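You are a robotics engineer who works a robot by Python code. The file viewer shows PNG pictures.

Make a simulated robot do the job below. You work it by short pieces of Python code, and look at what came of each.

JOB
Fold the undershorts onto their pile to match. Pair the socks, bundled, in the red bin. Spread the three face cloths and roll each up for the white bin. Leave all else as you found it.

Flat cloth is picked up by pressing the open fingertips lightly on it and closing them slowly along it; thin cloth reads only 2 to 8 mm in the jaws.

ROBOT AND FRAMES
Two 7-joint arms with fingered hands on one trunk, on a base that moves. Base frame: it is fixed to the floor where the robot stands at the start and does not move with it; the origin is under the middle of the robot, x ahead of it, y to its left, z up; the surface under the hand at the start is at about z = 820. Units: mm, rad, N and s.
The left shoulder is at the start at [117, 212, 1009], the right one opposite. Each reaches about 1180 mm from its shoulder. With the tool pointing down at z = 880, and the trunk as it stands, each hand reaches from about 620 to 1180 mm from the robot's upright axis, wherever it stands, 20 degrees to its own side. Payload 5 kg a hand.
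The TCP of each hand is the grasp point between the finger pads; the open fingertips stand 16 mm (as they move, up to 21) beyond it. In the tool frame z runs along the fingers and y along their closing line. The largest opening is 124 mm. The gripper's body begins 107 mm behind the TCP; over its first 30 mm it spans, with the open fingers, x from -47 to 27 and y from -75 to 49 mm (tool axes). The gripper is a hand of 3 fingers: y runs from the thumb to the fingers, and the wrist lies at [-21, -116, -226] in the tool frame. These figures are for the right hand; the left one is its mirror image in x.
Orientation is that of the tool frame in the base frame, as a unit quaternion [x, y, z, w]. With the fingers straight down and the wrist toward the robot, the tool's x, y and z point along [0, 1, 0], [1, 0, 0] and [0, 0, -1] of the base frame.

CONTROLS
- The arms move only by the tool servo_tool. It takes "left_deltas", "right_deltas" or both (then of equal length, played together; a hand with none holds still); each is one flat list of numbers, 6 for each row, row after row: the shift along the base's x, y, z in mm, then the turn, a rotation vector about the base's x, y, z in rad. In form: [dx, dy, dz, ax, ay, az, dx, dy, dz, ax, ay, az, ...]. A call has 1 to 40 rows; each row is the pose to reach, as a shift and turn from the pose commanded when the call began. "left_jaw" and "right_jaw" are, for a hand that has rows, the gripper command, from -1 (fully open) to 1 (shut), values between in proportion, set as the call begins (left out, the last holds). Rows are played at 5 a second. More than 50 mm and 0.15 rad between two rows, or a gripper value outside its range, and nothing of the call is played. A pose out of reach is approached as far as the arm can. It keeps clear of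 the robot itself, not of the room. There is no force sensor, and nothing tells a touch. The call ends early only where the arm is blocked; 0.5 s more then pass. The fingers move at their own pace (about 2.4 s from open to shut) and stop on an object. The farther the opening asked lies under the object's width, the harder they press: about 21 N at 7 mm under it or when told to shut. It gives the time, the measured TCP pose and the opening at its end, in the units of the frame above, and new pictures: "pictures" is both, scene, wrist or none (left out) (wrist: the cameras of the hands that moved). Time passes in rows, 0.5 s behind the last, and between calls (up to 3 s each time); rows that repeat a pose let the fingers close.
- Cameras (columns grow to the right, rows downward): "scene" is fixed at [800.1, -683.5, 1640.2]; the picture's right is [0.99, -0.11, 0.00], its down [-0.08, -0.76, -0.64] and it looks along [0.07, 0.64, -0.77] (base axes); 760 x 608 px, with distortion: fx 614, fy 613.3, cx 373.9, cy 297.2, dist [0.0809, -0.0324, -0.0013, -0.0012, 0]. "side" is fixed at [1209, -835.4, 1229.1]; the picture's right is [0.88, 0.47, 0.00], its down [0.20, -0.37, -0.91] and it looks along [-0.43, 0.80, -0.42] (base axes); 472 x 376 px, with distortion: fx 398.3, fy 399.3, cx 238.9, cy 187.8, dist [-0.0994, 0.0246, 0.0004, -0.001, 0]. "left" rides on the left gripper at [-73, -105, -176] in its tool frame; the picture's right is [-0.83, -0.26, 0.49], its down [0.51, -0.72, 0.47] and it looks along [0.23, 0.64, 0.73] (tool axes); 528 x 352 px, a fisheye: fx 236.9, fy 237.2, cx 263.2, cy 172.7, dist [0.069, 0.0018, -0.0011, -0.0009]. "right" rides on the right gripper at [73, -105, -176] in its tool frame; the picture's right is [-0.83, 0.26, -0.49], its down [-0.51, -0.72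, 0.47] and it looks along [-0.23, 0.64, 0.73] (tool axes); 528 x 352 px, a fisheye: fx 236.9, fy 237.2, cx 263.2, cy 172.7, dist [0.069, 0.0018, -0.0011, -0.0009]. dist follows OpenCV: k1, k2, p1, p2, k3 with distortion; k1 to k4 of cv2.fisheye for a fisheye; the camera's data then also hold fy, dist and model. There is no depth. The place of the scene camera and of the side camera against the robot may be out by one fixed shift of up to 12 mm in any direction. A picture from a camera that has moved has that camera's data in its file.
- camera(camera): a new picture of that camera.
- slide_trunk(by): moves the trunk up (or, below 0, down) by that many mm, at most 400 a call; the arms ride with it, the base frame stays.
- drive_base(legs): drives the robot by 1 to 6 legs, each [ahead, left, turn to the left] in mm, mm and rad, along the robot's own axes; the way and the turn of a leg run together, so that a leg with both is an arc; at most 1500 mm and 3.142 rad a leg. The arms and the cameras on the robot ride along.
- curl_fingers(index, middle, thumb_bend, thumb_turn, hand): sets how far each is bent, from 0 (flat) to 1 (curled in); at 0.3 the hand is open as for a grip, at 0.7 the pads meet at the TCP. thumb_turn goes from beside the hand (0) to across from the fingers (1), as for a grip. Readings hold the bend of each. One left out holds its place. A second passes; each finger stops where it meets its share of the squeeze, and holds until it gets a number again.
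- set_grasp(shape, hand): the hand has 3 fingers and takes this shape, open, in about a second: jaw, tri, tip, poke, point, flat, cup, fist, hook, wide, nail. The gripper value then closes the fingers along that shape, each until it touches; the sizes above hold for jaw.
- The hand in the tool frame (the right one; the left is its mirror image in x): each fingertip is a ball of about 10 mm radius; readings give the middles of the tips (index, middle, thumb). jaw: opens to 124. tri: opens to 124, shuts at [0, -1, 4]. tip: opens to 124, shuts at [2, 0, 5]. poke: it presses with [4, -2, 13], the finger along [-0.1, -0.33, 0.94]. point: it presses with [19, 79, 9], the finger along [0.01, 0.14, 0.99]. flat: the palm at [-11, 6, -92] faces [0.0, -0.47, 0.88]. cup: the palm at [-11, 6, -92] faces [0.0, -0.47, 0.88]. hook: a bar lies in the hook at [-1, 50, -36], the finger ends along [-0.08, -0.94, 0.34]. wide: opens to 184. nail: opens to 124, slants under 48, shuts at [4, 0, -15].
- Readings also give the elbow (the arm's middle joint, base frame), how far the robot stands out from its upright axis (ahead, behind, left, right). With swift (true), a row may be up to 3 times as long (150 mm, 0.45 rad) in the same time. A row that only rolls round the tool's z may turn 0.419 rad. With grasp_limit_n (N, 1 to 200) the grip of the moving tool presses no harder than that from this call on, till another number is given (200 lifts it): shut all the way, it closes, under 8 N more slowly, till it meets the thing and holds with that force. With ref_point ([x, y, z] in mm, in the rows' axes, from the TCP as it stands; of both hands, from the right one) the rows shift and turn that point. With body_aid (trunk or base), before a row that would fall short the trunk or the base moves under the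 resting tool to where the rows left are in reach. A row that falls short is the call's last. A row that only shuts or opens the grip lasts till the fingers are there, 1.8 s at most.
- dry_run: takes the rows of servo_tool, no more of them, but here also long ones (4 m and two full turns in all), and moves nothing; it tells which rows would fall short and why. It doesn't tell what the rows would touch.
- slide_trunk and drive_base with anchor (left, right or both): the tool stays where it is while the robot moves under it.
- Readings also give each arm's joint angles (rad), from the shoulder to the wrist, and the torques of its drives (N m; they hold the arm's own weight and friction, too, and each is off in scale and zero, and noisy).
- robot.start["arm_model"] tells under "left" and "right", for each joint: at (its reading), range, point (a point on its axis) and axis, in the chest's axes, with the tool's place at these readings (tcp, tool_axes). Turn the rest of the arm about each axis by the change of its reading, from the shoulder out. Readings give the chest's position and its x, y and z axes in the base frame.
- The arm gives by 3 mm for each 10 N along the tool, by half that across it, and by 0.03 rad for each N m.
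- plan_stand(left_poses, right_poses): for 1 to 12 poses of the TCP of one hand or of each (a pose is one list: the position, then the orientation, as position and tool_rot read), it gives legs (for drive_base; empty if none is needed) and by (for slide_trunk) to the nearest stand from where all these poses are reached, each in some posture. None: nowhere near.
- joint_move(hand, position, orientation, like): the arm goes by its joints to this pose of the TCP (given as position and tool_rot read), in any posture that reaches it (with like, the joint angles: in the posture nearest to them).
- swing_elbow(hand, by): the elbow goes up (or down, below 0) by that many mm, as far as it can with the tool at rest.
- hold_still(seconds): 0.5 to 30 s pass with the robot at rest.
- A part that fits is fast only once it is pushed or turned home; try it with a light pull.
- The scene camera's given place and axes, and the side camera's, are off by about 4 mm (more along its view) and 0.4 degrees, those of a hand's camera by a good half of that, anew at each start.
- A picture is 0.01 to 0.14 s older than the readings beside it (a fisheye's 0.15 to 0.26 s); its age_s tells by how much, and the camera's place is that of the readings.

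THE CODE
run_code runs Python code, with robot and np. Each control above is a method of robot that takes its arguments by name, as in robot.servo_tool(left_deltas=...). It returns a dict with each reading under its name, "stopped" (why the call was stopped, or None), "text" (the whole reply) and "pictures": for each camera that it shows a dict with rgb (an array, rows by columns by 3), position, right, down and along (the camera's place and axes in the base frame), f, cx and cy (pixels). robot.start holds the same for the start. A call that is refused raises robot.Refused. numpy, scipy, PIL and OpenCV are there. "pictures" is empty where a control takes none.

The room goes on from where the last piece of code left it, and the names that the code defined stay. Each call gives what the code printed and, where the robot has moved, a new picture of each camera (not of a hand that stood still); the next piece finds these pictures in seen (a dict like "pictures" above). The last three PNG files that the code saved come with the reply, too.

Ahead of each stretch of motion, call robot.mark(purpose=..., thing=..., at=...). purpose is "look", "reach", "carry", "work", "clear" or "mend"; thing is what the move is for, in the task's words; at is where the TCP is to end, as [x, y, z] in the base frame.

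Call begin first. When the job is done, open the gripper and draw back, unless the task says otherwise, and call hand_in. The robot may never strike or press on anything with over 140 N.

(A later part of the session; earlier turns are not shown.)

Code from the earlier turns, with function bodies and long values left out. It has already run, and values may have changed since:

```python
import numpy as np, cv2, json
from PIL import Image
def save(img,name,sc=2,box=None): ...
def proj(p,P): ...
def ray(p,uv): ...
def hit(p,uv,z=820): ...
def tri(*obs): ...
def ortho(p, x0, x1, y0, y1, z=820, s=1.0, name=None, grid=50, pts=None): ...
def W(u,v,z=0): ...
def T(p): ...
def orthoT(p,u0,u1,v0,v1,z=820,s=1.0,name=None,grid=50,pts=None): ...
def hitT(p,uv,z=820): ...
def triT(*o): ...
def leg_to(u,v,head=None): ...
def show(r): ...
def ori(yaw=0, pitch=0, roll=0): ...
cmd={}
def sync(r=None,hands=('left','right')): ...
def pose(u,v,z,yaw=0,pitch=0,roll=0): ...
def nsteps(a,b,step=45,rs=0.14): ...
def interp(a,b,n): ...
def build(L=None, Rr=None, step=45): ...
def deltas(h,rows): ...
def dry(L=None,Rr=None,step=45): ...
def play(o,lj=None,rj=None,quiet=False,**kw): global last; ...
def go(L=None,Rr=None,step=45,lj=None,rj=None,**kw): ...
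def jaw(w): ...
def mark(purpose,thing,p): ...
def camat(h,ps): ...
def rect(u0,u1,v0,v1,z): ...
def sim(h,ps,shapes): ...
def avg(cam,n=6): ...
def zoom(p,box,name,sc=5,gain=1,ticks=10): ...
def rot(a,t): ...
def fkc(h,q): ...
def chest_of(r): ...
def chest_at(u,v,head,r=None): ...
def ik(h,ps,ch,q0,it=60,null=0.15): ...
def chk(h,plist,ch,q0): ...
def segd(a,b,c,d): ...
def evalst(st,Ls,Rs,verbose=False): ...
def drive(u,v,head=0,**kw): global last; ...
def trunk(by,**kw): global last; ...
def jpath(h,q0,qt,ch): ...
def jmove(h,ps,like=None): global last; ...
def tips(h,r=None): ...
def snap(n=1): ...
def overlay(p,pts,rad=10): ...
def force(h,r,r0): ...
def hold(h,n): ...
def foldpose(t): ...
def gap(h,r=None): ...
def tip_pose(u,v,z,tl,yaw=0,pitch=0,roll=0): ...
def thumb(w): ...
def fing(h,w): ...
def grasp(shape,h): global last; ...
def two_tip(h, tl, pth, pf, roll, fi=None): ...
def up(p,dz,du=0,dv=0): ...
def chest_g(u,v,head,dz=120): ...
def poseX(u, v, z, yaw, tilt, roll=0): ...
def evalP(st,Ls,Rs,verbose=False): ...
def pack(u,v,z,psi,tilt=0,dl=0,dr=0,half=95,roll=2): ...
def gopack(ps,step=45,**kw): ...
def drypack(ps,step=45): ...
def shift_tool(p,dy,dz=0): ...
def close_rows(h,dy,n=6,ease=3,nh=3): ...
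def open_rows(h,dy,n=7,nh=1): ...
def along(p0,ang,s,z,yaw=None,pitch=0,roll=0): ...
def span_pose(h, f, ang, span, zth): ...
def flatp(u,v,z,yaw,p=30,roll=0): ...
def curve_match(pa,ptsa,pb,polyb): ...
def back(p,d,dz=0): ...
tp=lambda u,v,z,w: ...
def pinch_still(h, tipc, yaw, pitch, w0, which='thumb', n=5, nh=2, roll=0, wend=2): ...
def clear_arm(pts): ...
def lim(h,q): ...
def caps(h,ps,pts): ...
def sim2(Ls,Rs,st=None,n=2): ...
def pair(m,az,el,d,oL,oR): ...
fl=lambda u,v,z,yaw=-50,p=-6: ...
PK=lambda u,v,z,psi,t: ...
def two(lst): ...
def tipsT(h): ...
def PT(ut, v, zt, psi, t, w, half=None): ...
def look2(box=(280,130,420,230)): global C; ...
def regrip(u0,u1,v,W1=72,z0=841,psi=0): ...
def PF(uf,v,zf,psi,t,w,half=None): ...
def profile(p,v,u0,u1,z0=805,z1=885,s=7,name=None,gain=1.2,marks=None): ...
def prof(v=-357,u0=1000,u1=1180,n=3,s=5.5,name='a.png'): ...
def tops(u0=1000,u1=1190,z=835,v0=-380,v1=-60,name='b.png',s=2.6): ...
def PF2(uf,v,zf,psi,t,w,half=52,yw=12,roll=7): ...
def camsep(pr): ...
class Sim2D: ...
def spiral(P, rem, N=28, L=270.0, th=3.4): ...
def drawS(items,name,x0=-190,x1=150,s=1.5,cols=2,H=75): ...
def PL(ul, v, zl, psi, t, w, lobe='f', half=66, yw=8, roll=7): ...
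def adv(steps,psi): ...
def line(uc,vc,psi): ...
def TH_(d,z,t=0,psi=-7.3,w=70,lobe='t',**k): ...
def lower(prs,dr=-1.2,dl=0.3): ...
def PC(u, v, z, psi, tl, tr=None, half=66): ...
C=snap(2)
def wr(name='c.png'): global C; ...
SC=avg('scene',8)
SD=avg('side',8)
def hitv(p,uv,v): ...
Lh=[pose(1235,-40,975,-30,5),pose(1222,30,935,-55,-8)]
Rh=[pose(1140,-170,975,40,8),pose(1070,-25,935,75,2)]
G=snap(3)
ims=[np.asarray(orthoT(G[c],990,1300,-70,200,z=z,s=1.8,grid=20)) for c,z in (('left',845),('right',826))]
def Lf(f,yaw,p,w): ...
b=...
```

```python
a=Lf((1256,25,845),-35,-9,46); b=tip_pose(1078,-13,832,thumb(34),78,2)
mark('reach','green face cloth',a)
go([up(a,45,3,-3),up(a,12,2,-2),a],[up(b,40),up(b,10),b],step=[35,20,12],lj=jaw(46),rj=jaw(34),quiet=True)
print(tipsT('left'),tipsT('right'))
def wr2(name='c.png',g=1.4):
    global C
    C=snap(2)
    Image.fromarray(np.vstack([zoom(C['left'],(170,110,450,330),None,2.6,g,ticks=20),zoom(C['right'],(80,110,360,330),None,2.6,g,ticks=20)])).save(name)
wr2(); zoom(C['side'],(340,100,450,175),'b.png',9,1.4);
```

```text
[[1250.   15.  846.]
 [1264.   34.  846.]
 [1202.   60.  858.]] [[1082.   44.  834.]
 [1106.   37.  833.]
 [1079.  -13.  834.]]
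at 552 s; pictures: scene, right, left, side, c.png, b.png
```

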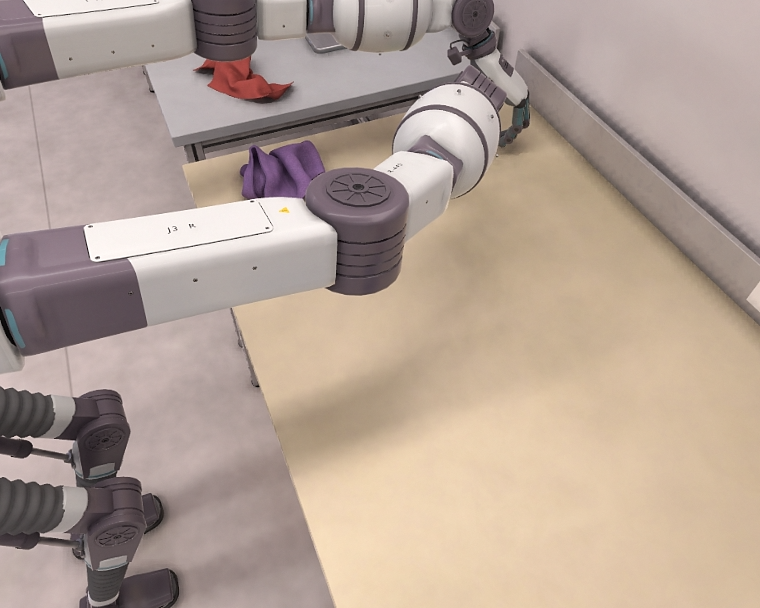

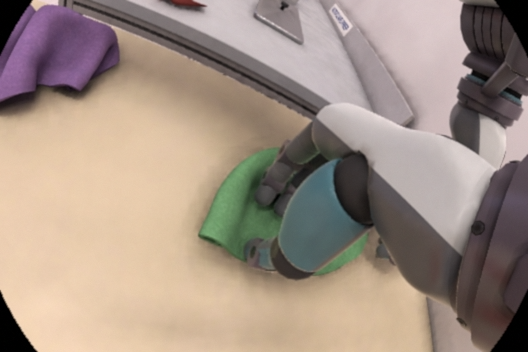

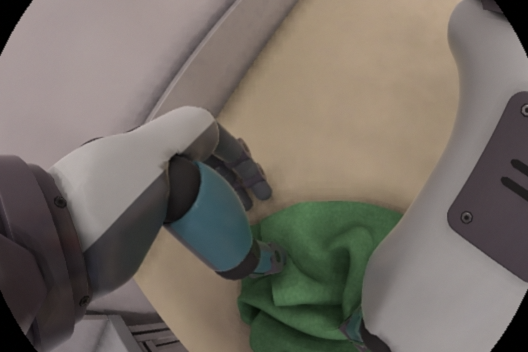

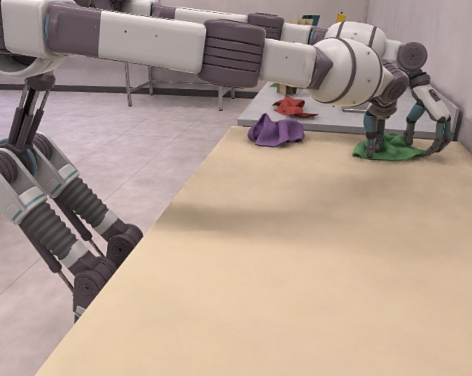

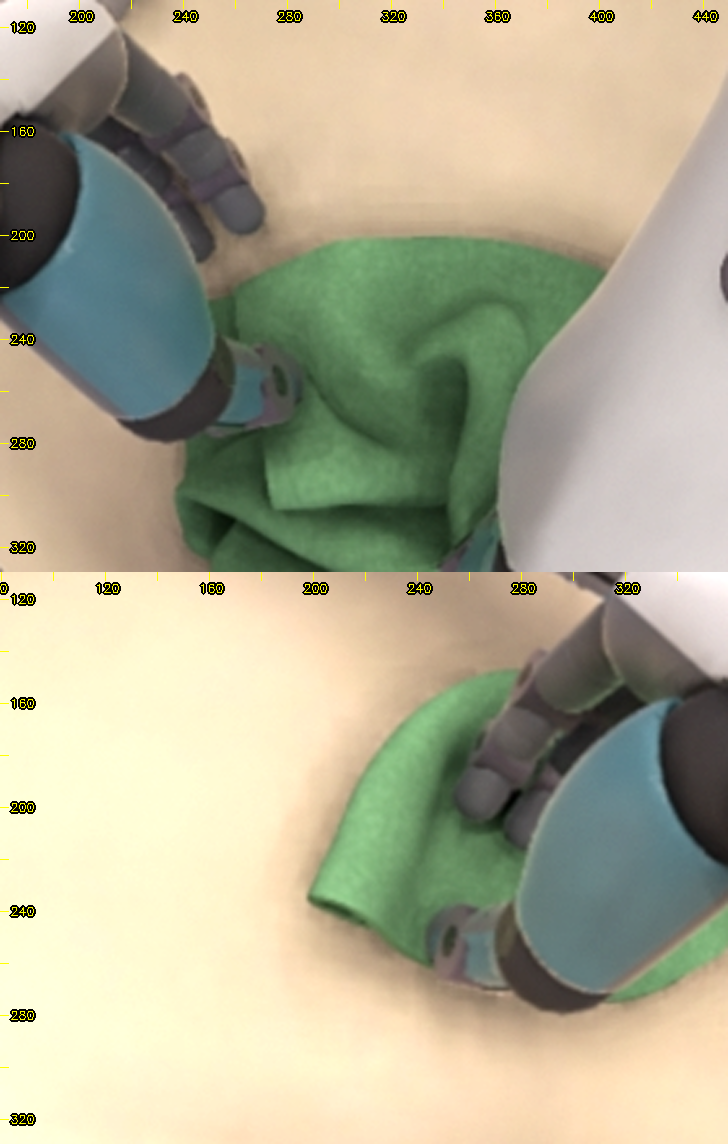

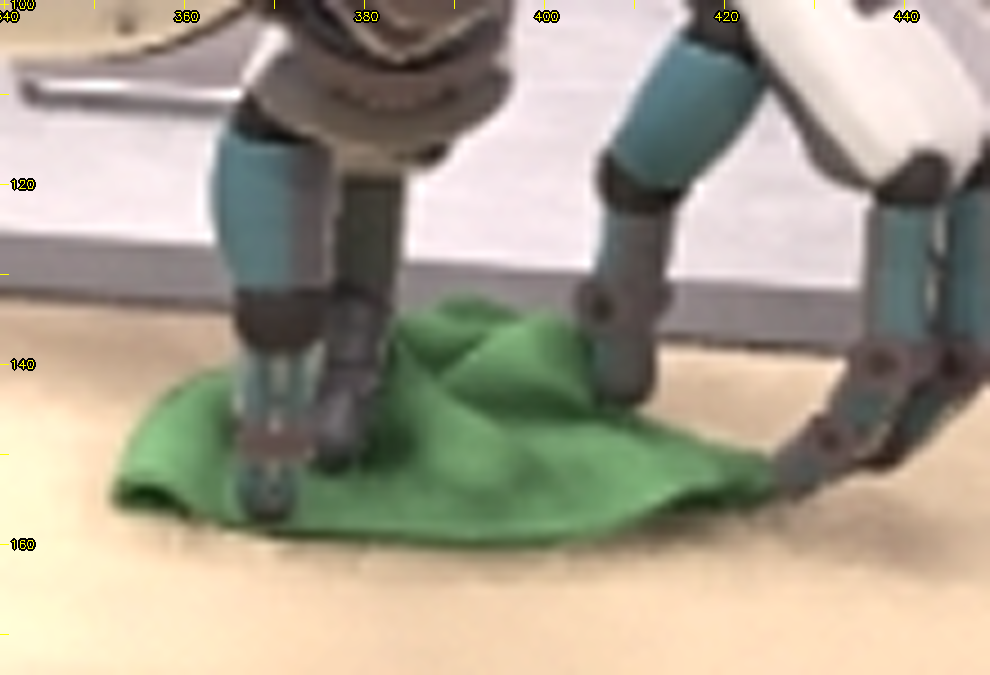

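```python
for yw,p in ((-30,-22),(-25,-24),(-20,-26)):
    a=Lf((1255,27,842),yw,p,46); print(yw,p,T(a[0]+a[1].apply(thumb(46))).round(0)); r=dry([a],[cmd['right']]); sim2([a],[cmd['right']])
```

```text
-30 -22 [1199.   55.  868.]
left hand would fall short: row 2 (row 2: the arm is stretched; short by 3.0 mm and 0.157 rad; the last pose is in reach with the trunk moved by -150.0 mm; with body_aid the robot looks for a place from which the rows are in reach)
left fingertips at the last pose, as now bent (base frame): [[1193.0, 372.0, 842.0], [1198.0, 395.0, 842.0], [1135.0, 395.0, 868.0]]
right fingertips at the last pose, as now bent (base frame): [[1025.0, 349.0, 832.0], [1049.0, 350.0, 832.0], [1037.0, 296.0, 832.0]]
L e48 lim0.04 elb[ 754.   18. 1161.] clr233 | R e0 lim0.50 elb[ 745. -401. 1083.] clr171 | self 31 dist 147
-25 -24 [1197.   49.  871.]
left hand would fall short: row 2, 3 (row 2: the arm is stretched; short by 2.0 mm and 0.105 rad; the last pose is in reach with the trunk moved by -200.0 mm; with body_aid the robot looks for a place from which the rows are in reach)
left fingertips at the last pose, as now bent (base frame): [[1194.0, 371.0, 842.0], [1197.0, 395.0, 842.0], [1135.0, 389.0, 870.0]]
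right fingertips at the last pose, as now bent (base frame): [[1025.0, 349.0, 832.0], [1049.0, 350.0, 832.0], [1037.0, 296.0, 832.0]]
L e219 lim0.00 elb[ 749.  -46. 1172.] clr248 | R e0 lim0.50 elb[ 745. -401. 1083.] clr171 | self -26 dist 147
-20 -26 [1197.   44.  873.]
left hand would fall short: row 2, 3 (row 2: the arm is stretched; short by 4.0 mm and 0.14 rad; the last pose is in reach with the trunk moved by -200.0 mm; with body_aid the robot looks for a place from which the rows are in reach)
left fingertips at the last pose, as now bent (base frame): [[1195.0, 371.0, 842.0], [1196.0, 395.0, 842.0], [1136.0, 384.0, 872.0]]
right fingertips at the last pose, as now bent (base frame): [[1025.0, 349.0, 832.0], [1049.0, 350.0, 832.0], [1037.0, 296.0, 832.0]]
L e294 lim0.00 elb[ 746.  -67. 1175.] clr255 | R e0 lim0.50 elb[ 745. -401. 1083.] clr171 | self -31 dist 147
at 552 s; pictures: scene, side
```

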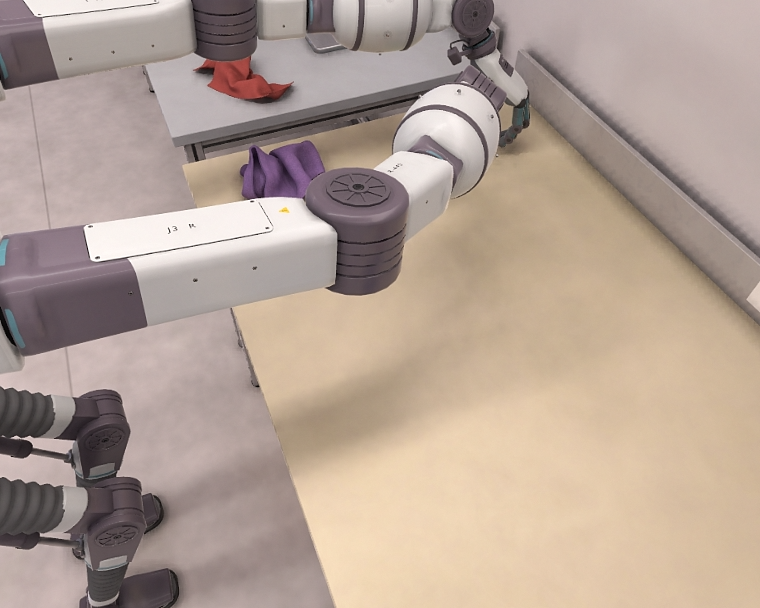

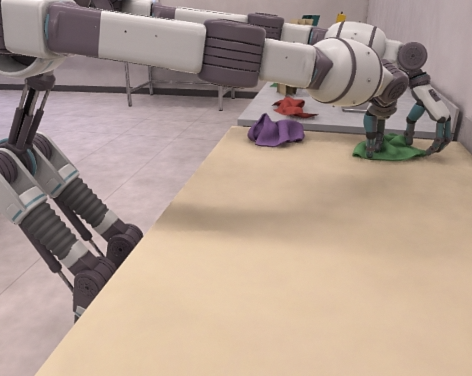

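```python
mark('reach','green face cloth',cmd['right'])
play({'right':close_rows('right',0,n=4,ease=2,nh=2)},rj=1,quiet=True)
print('right gap',gap('right'))
mark('reach','green face cloth',cmd['left'])
last=robot.curl_fingers(thumb_bend=0.12,hand='left')
print(tipsT('left'),last['left_bend'])
wr2(); zoom(C['side'],(340,100,450,175),'b.png',9,1.4);
```

```text
right gap [26.1 25.9]
[[1250.   15.  846.]
 [1264.   34.  846.]
 [1171.   91.  870.]] [0.55, 0.55, 0.33, 1.0]
at 555 s; pictures: scene, right, left, side, c.png, b.png
```

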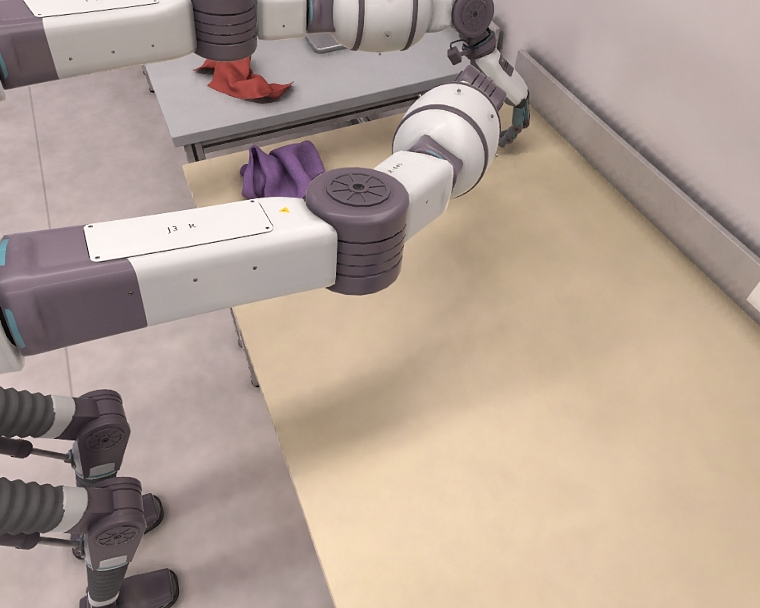

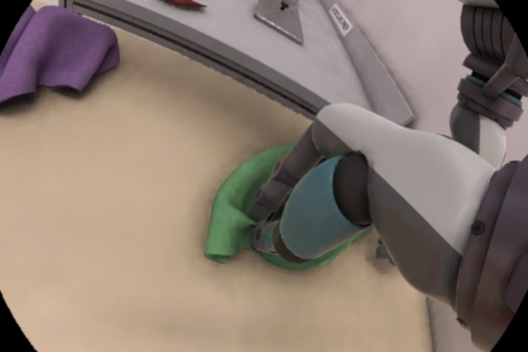

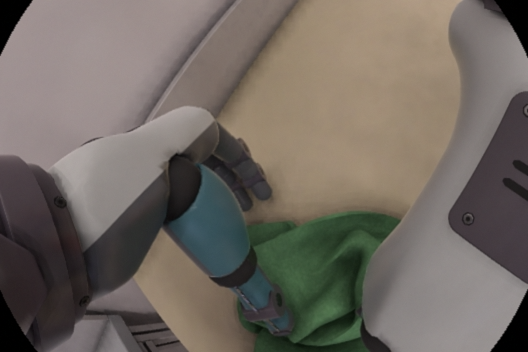

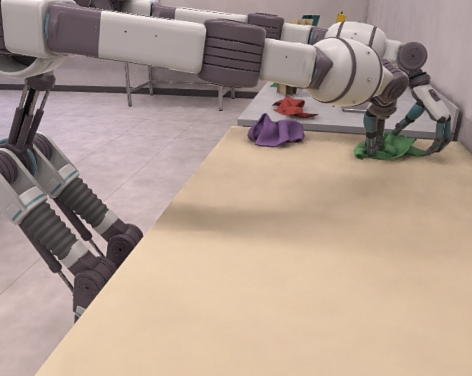

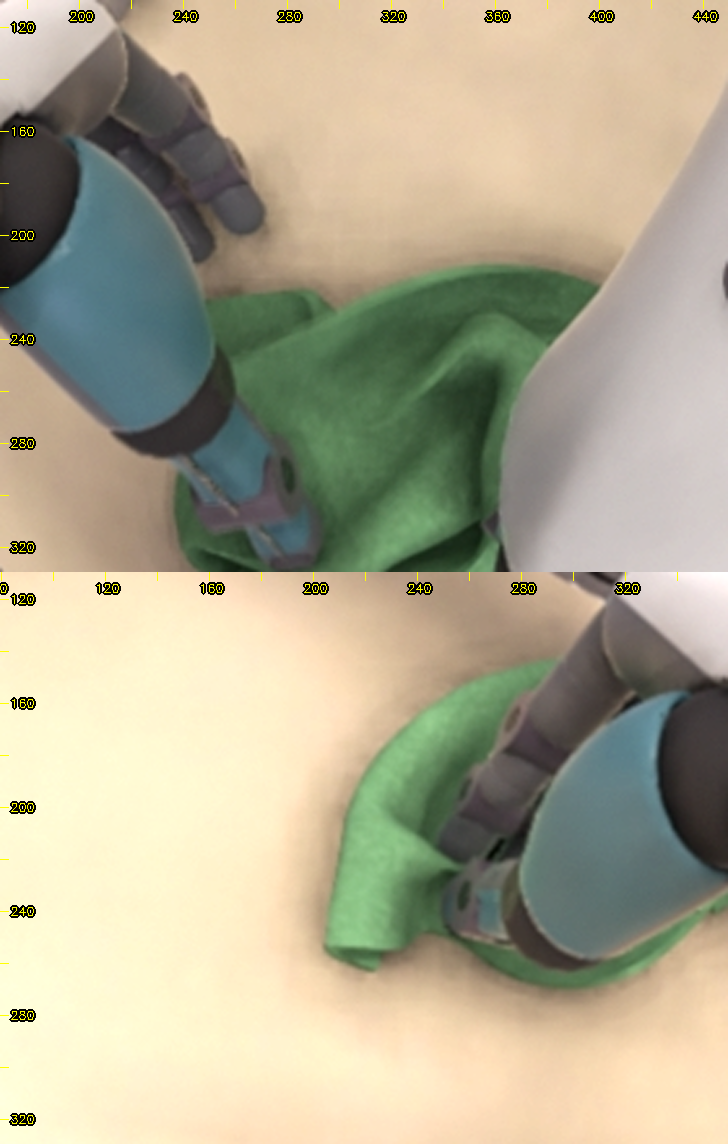

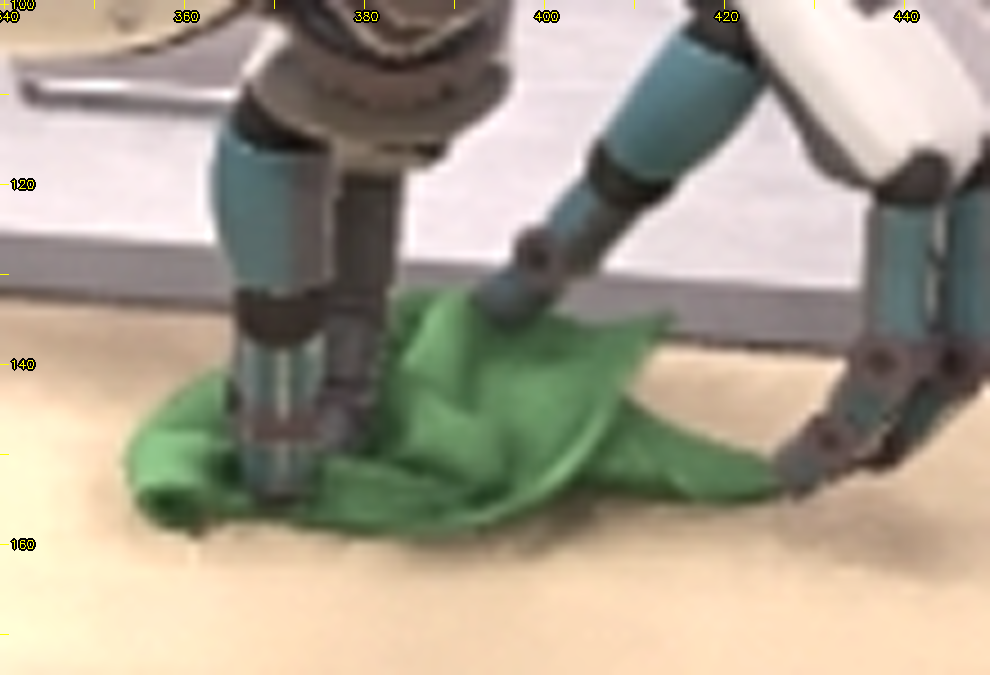

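```python
last=robot.hold_still(seconds=0.5)
print(tipsT('left'),last['left_bend'],gap('right'))
wr2(); zoom(C['side'],(340,100,450,175),'b.png',9,1.4);
```

```text
[[1250.   15.  846.]
 [1264.   34.  846.]
 [1165.   96.  875.]] [0.55, 0.55, 0.13, 1.0] [22.  23.3]
at 557 s; pictures: scene, side, c.png, b.png
```

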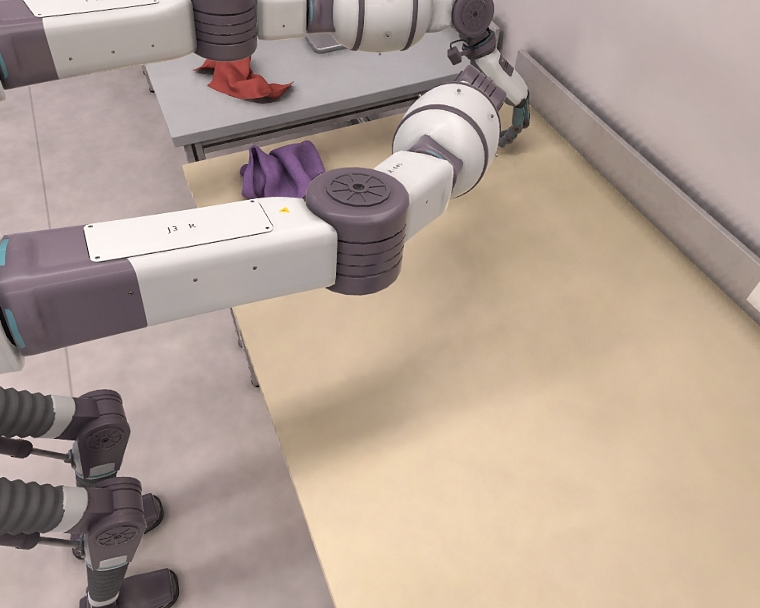

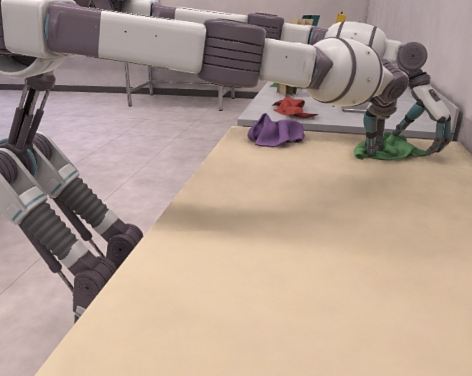

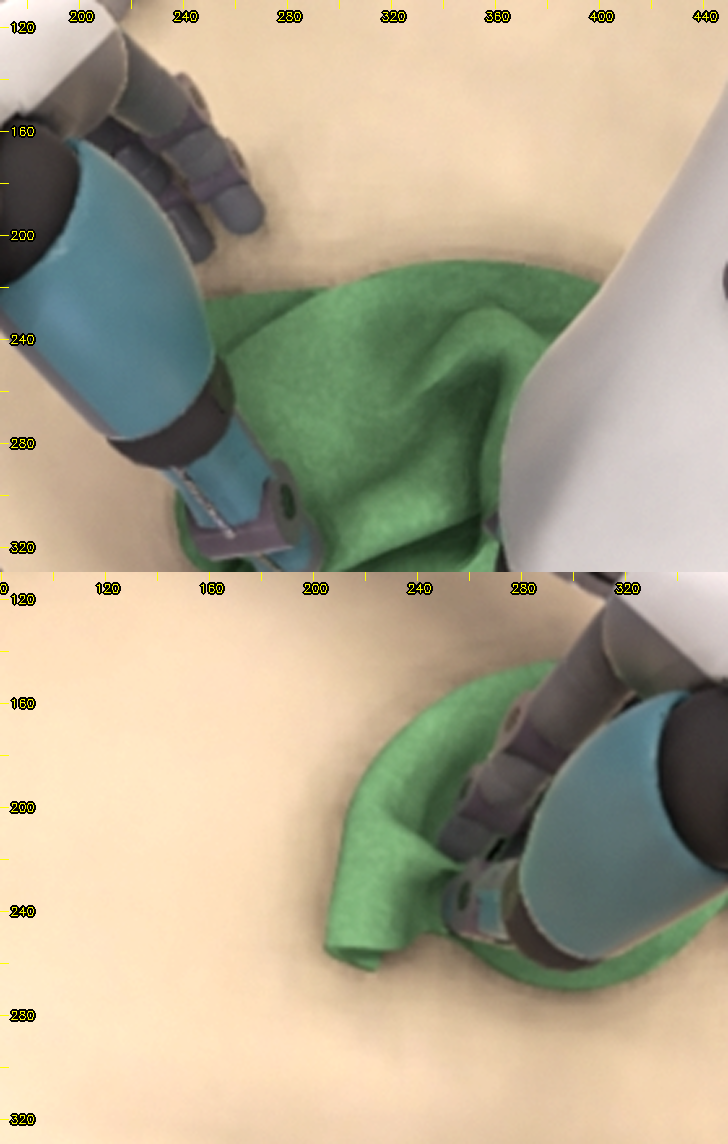

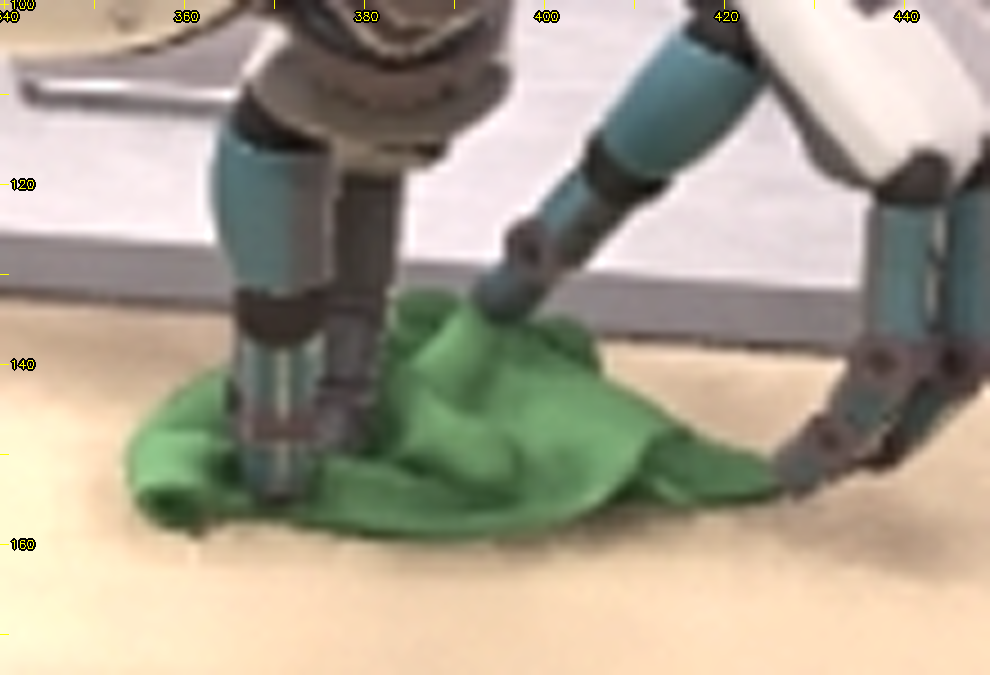

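```python
C=snap(6)
zoom(C['side'],(392,130,432,162),'b.png',22,1.8,ticks=5); zoom(C['left'],(230,195,340,300),'c.png',8,2.0)
poly=[(396,158.5),(402,157),(406,155.3),(409.5,152),(412,148.8),(415.5,147.3)]
curve_match(C['left'],[(340,211),(320,215),(300,221),(285,228),(270,236),(260,242),(252,247)],C['side'],poly);
```

```text
(340, 211) [1175.   -1.  831.] 0.2
(320, 215) [1189.   11.  837.] 0.2
(300, 221) [1200.   25.  845.] 0.2
(285, 228) [1209.   37.  846.] 0.2
(270, 236) [1217.   50.  845.] 3.0
(260, 242) [1222.   61.  842.] 7.4
(252, 247) [1226.   70.  840.] 11.2
at 557 s; pictures: b.png, c.png
```

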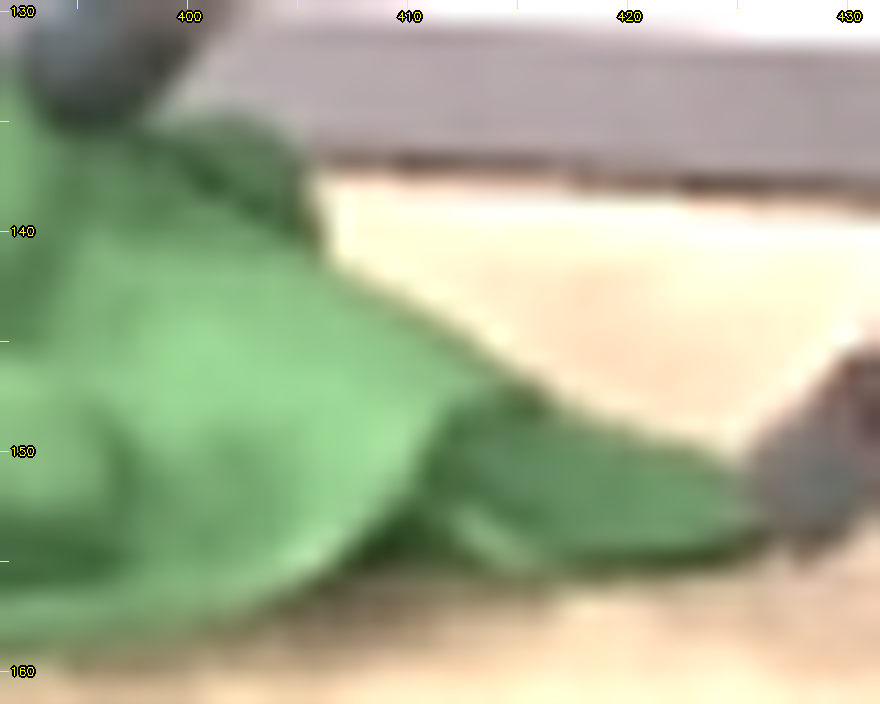

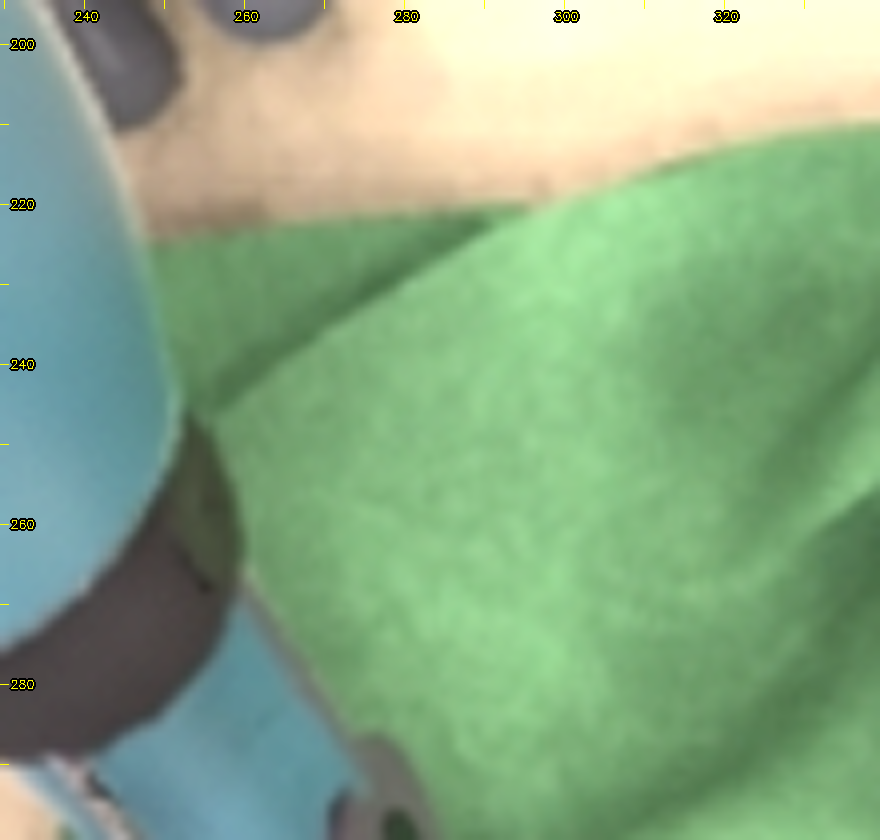

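```python
d=np.array([-0.82,0.57,0]); f0=np.array([1253,21,845.])
pts=[f0+d*12+[0,0,-6],f0+d*28+[0,0,-7.5],f0+d*42+[0,0,-7],f0+d*52+[0,0,-2],f0+d*56+[0,0,5]]
rows=[Lf(tuple(p),-35,-10,46) for p in pts]
sim2(rows[-1:],[cmd['right']])
mark('reach','green face cloth',rows[-1])
play({'left':rows},quiet=True)
print(tipsT('left'))
wr2(); zoom(C['side'],(340,100,450,175),'b.png',9,1.4);
```

```text
L e0 lim0.84 elb[ 701.  238. 1123.] clr213 | R e0 lim0.50 elb[ 745. -401. 1084.] clr172 | self 17 dist 111
[[1199.   43.  851.]
 [1212.   63.  851.]
 [1114.  123.  881.]]
at 559 s; pictures: scene, left, side, c.png, b.png
```

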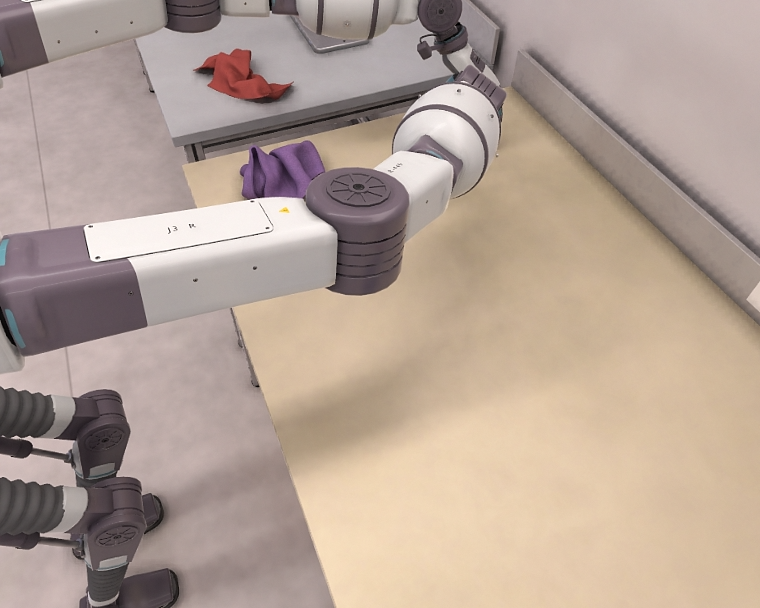

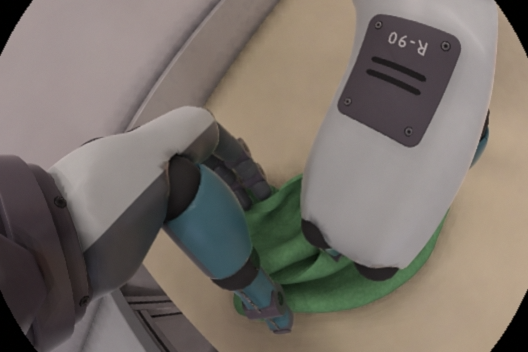

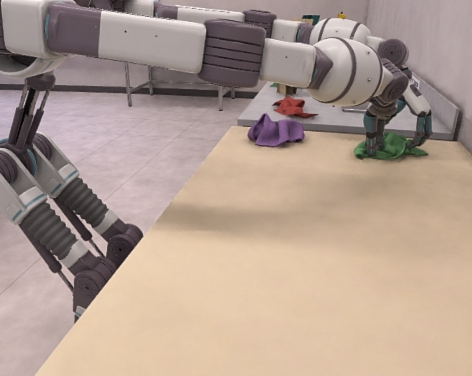

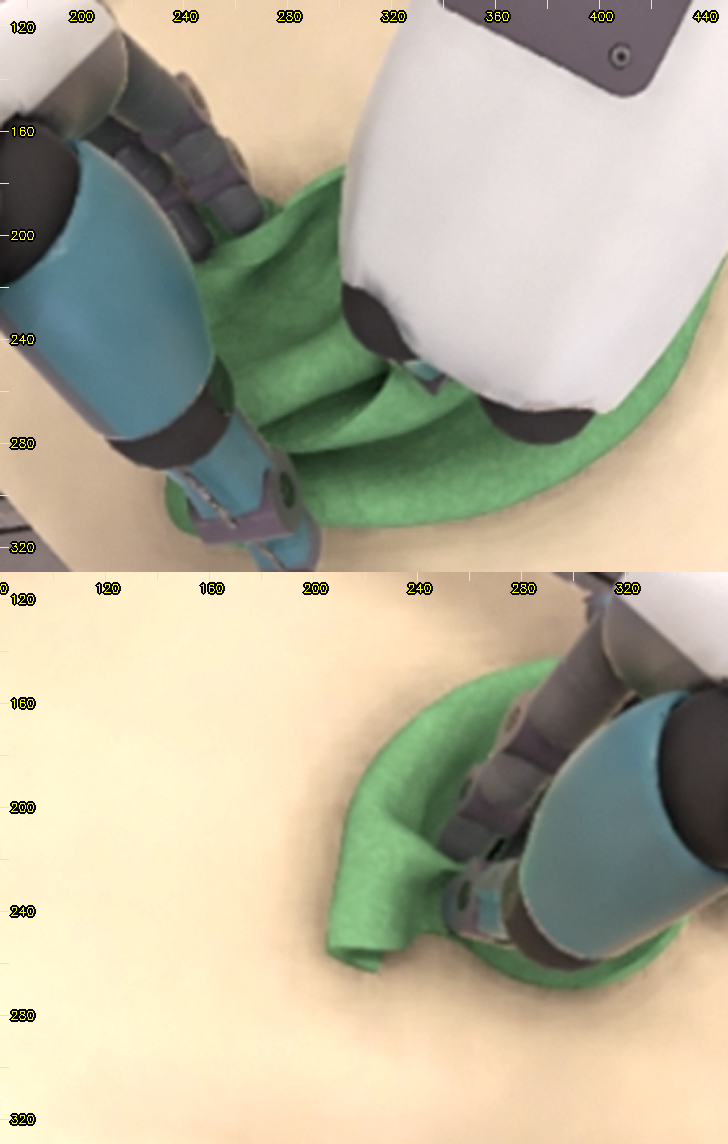

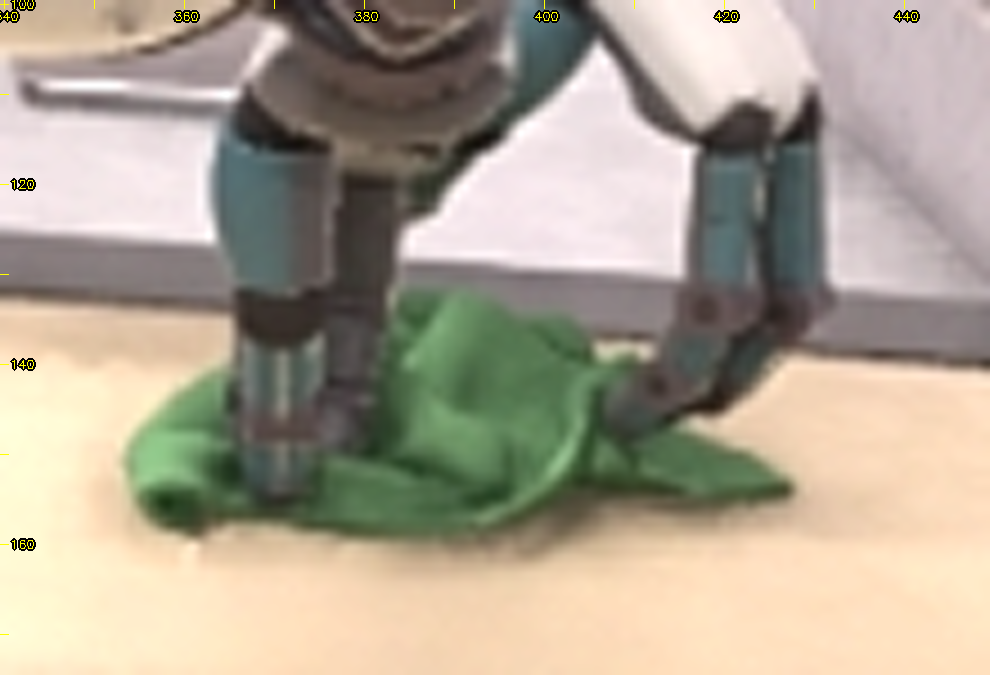

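```python
f1=f0+d*56+[0,0,5]
rows=[Lf(tuple(f1+d*k+[0,0,dz]),-35,p,w) for k,dz,p,w in [(1,0,-17,40),(2,0.5,-22,30),(3,1,-23,20),(4,1.5,-23,10),(5,2,-23,2),(5,2,-23,0)]]
rows+=[rows[-1]]*7
r=robot.dry_run(left_deltas=deltas('left',rows)); print(r['text'])
play({'left':rows},lj=1,quiet=True)
print(tipsT('left'),gap('left'),gap('right'))
wr2(); zoom(C['side'],(340,100,450,175),'b.png',9,1.4);
```

```text
every row is in reach
left fingertips at the last pose, as now bent (base frame): [[1153.0, 378.0, 843.0], [1161.0, 401.0, 843.0], [1058.0, 428.0, 898.0]]
[[1191.   50.  854.]
 [1203.   71.  854.]
 [1180.   69.  864.]] [23.6 24.7] [22.  23.3]
at 562 s; pictures: scene, left, side, c.png, b.png
```

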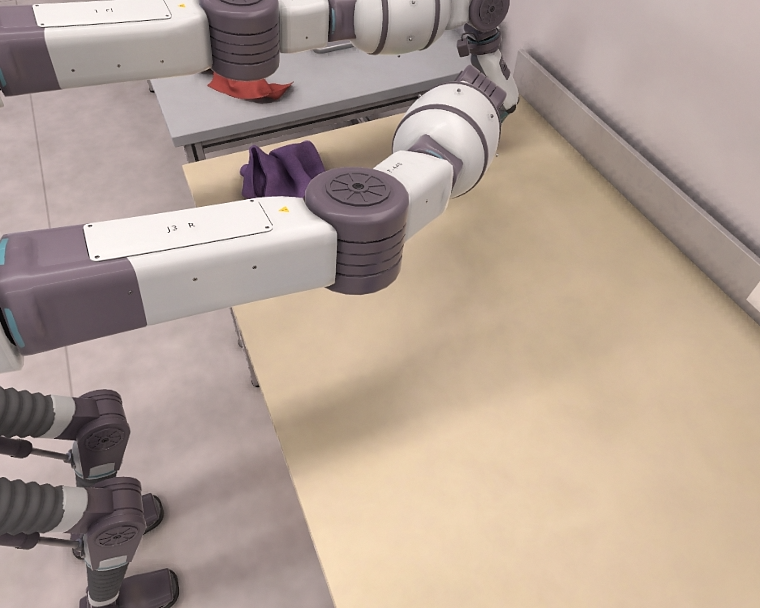

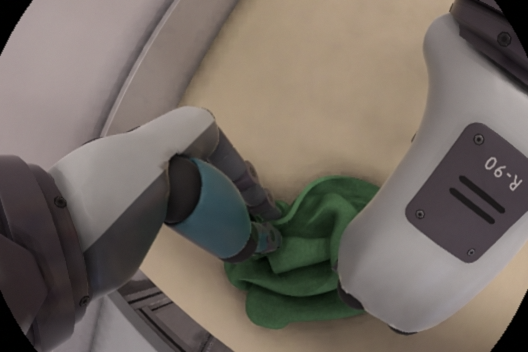

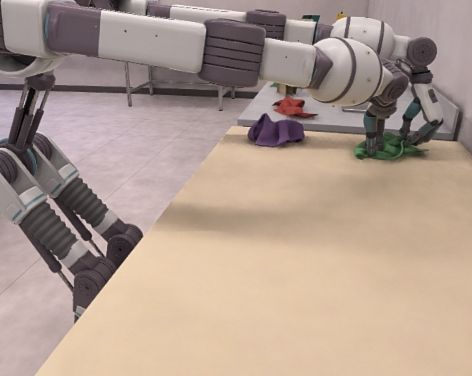

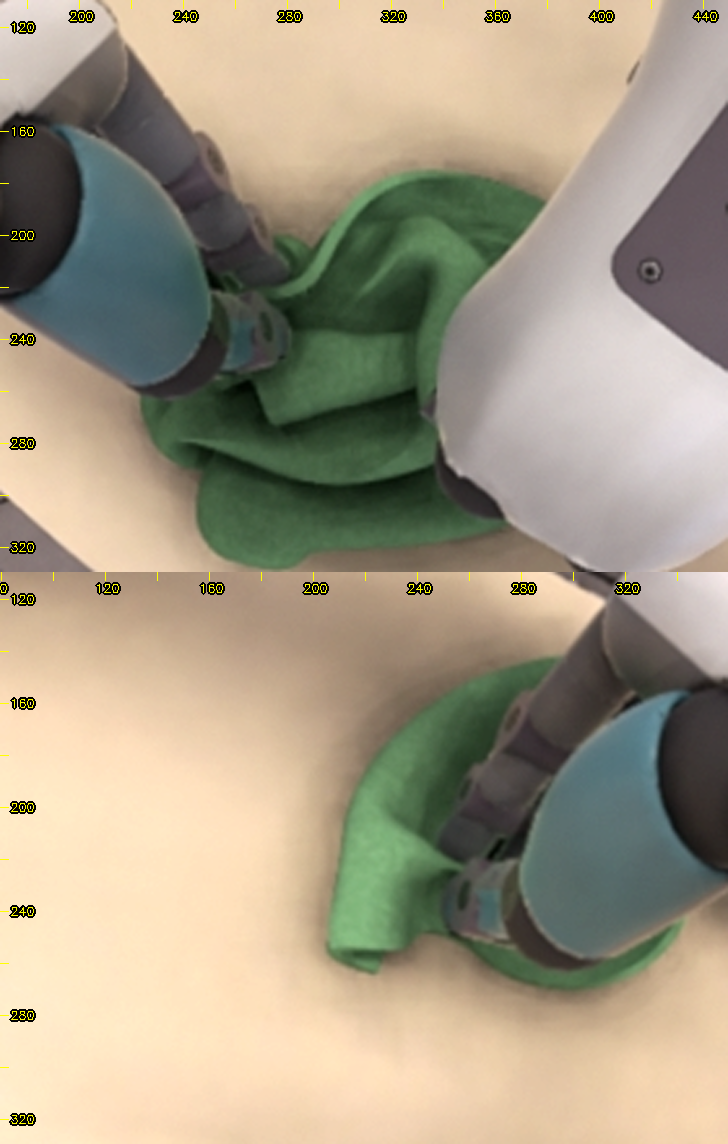

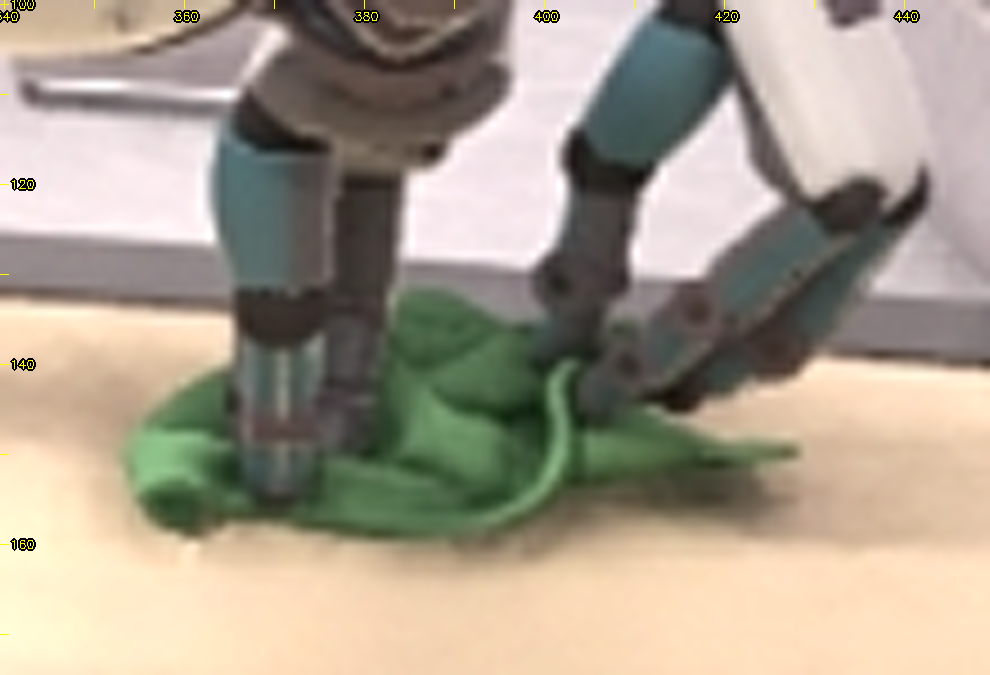

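```python
print(T(cmd['left'][0]),T(cmd['right'][0]))
Lw=[pose(1190,45,915,-42,-16),pose(1175,25,1000,-55,-8,-4),pose(1140,10,1112,-68,0,-8)]
Rw=[pose(1062,5,890,80,2,-6),pose(1032,0,995,83,0,-12),pose(988,-2,1112,85,0,-16)]
sim2(Lw,Rw,n=3); r=dry(Lw,Rw)
```

```text
[1194.37   56.92  860.71] [1083.89   14.72  838.99]
L e0 lim0.61 elb[ 731.  169. 1155.] clr260 | R e0 lim0.60 elb[ 744. -447. 1096.] clr204 | self 45 dist 136
L e0 lim0.61 elb[ 726.  191. 1174.] clr282 | R e0 lim0.65 elb[ 748. -472. 1135.] clr243 | self 49 dist 145
L e0 lim0.45 elb[ 723.  202. 1216.] clr324 | R e0 lim0.68 elb[ 750. -490. 1195.] clr303 | self 45 dist 152
every row is in reach
left fingertips at the last pose, as now bent (base frame): [[1086.0, 326.0, 1108.0], [1103.0, 342.0, 1104.0], [1080.0, 347.0, 1108.0]]
right fingertips at the last pose, as now bent (base frame): [[941.0, 285.0, 1103.0], [962.0, 288.0, 1111.0], [954.0, 266.0, 1108.0]]
at 562 s; pictures: scene, side
```

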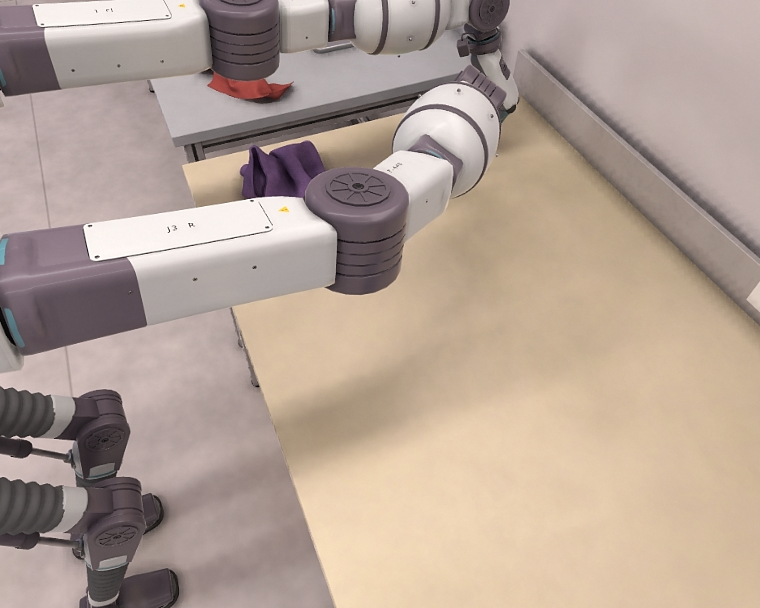

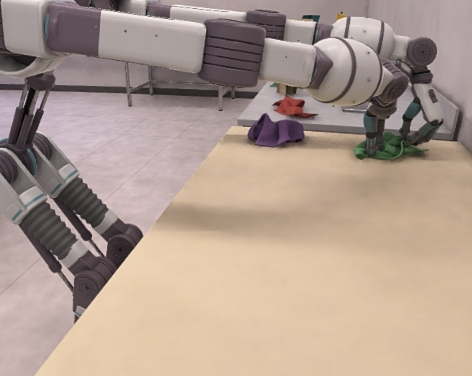

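```python
mark('work','green face cloth',Rw[-1])
go(Lw,Rw,step=[20,30,35])
print(gap('left'),gap('right'))
C=snap(3); zoom(C['side'],(310,0,450,170),'b.png',5.5,1.4);
```

```text
t 565.8 stop None base [ 202. -181.] 0.006
  left [1141.5   12.1 1112.5] w 0.0 j [2.147, 0.449, -1.311, 0.717, 1.977, -1.487, -0.85] elb [ 719.  209. 1240.]
  right [ 987.8   -1.7 1111.6] w 0.2 j [2.412, 0.312, -1.752, 1.492, 1.864, -0.824, -0.419] elb [ 723. -502. 1345.]
  err {'left': 2.6, 'right': 0.5}
[20.8 22.5] [23.1 25.2]
at 567 s; pictures: scene, right, left, side, b.png
```

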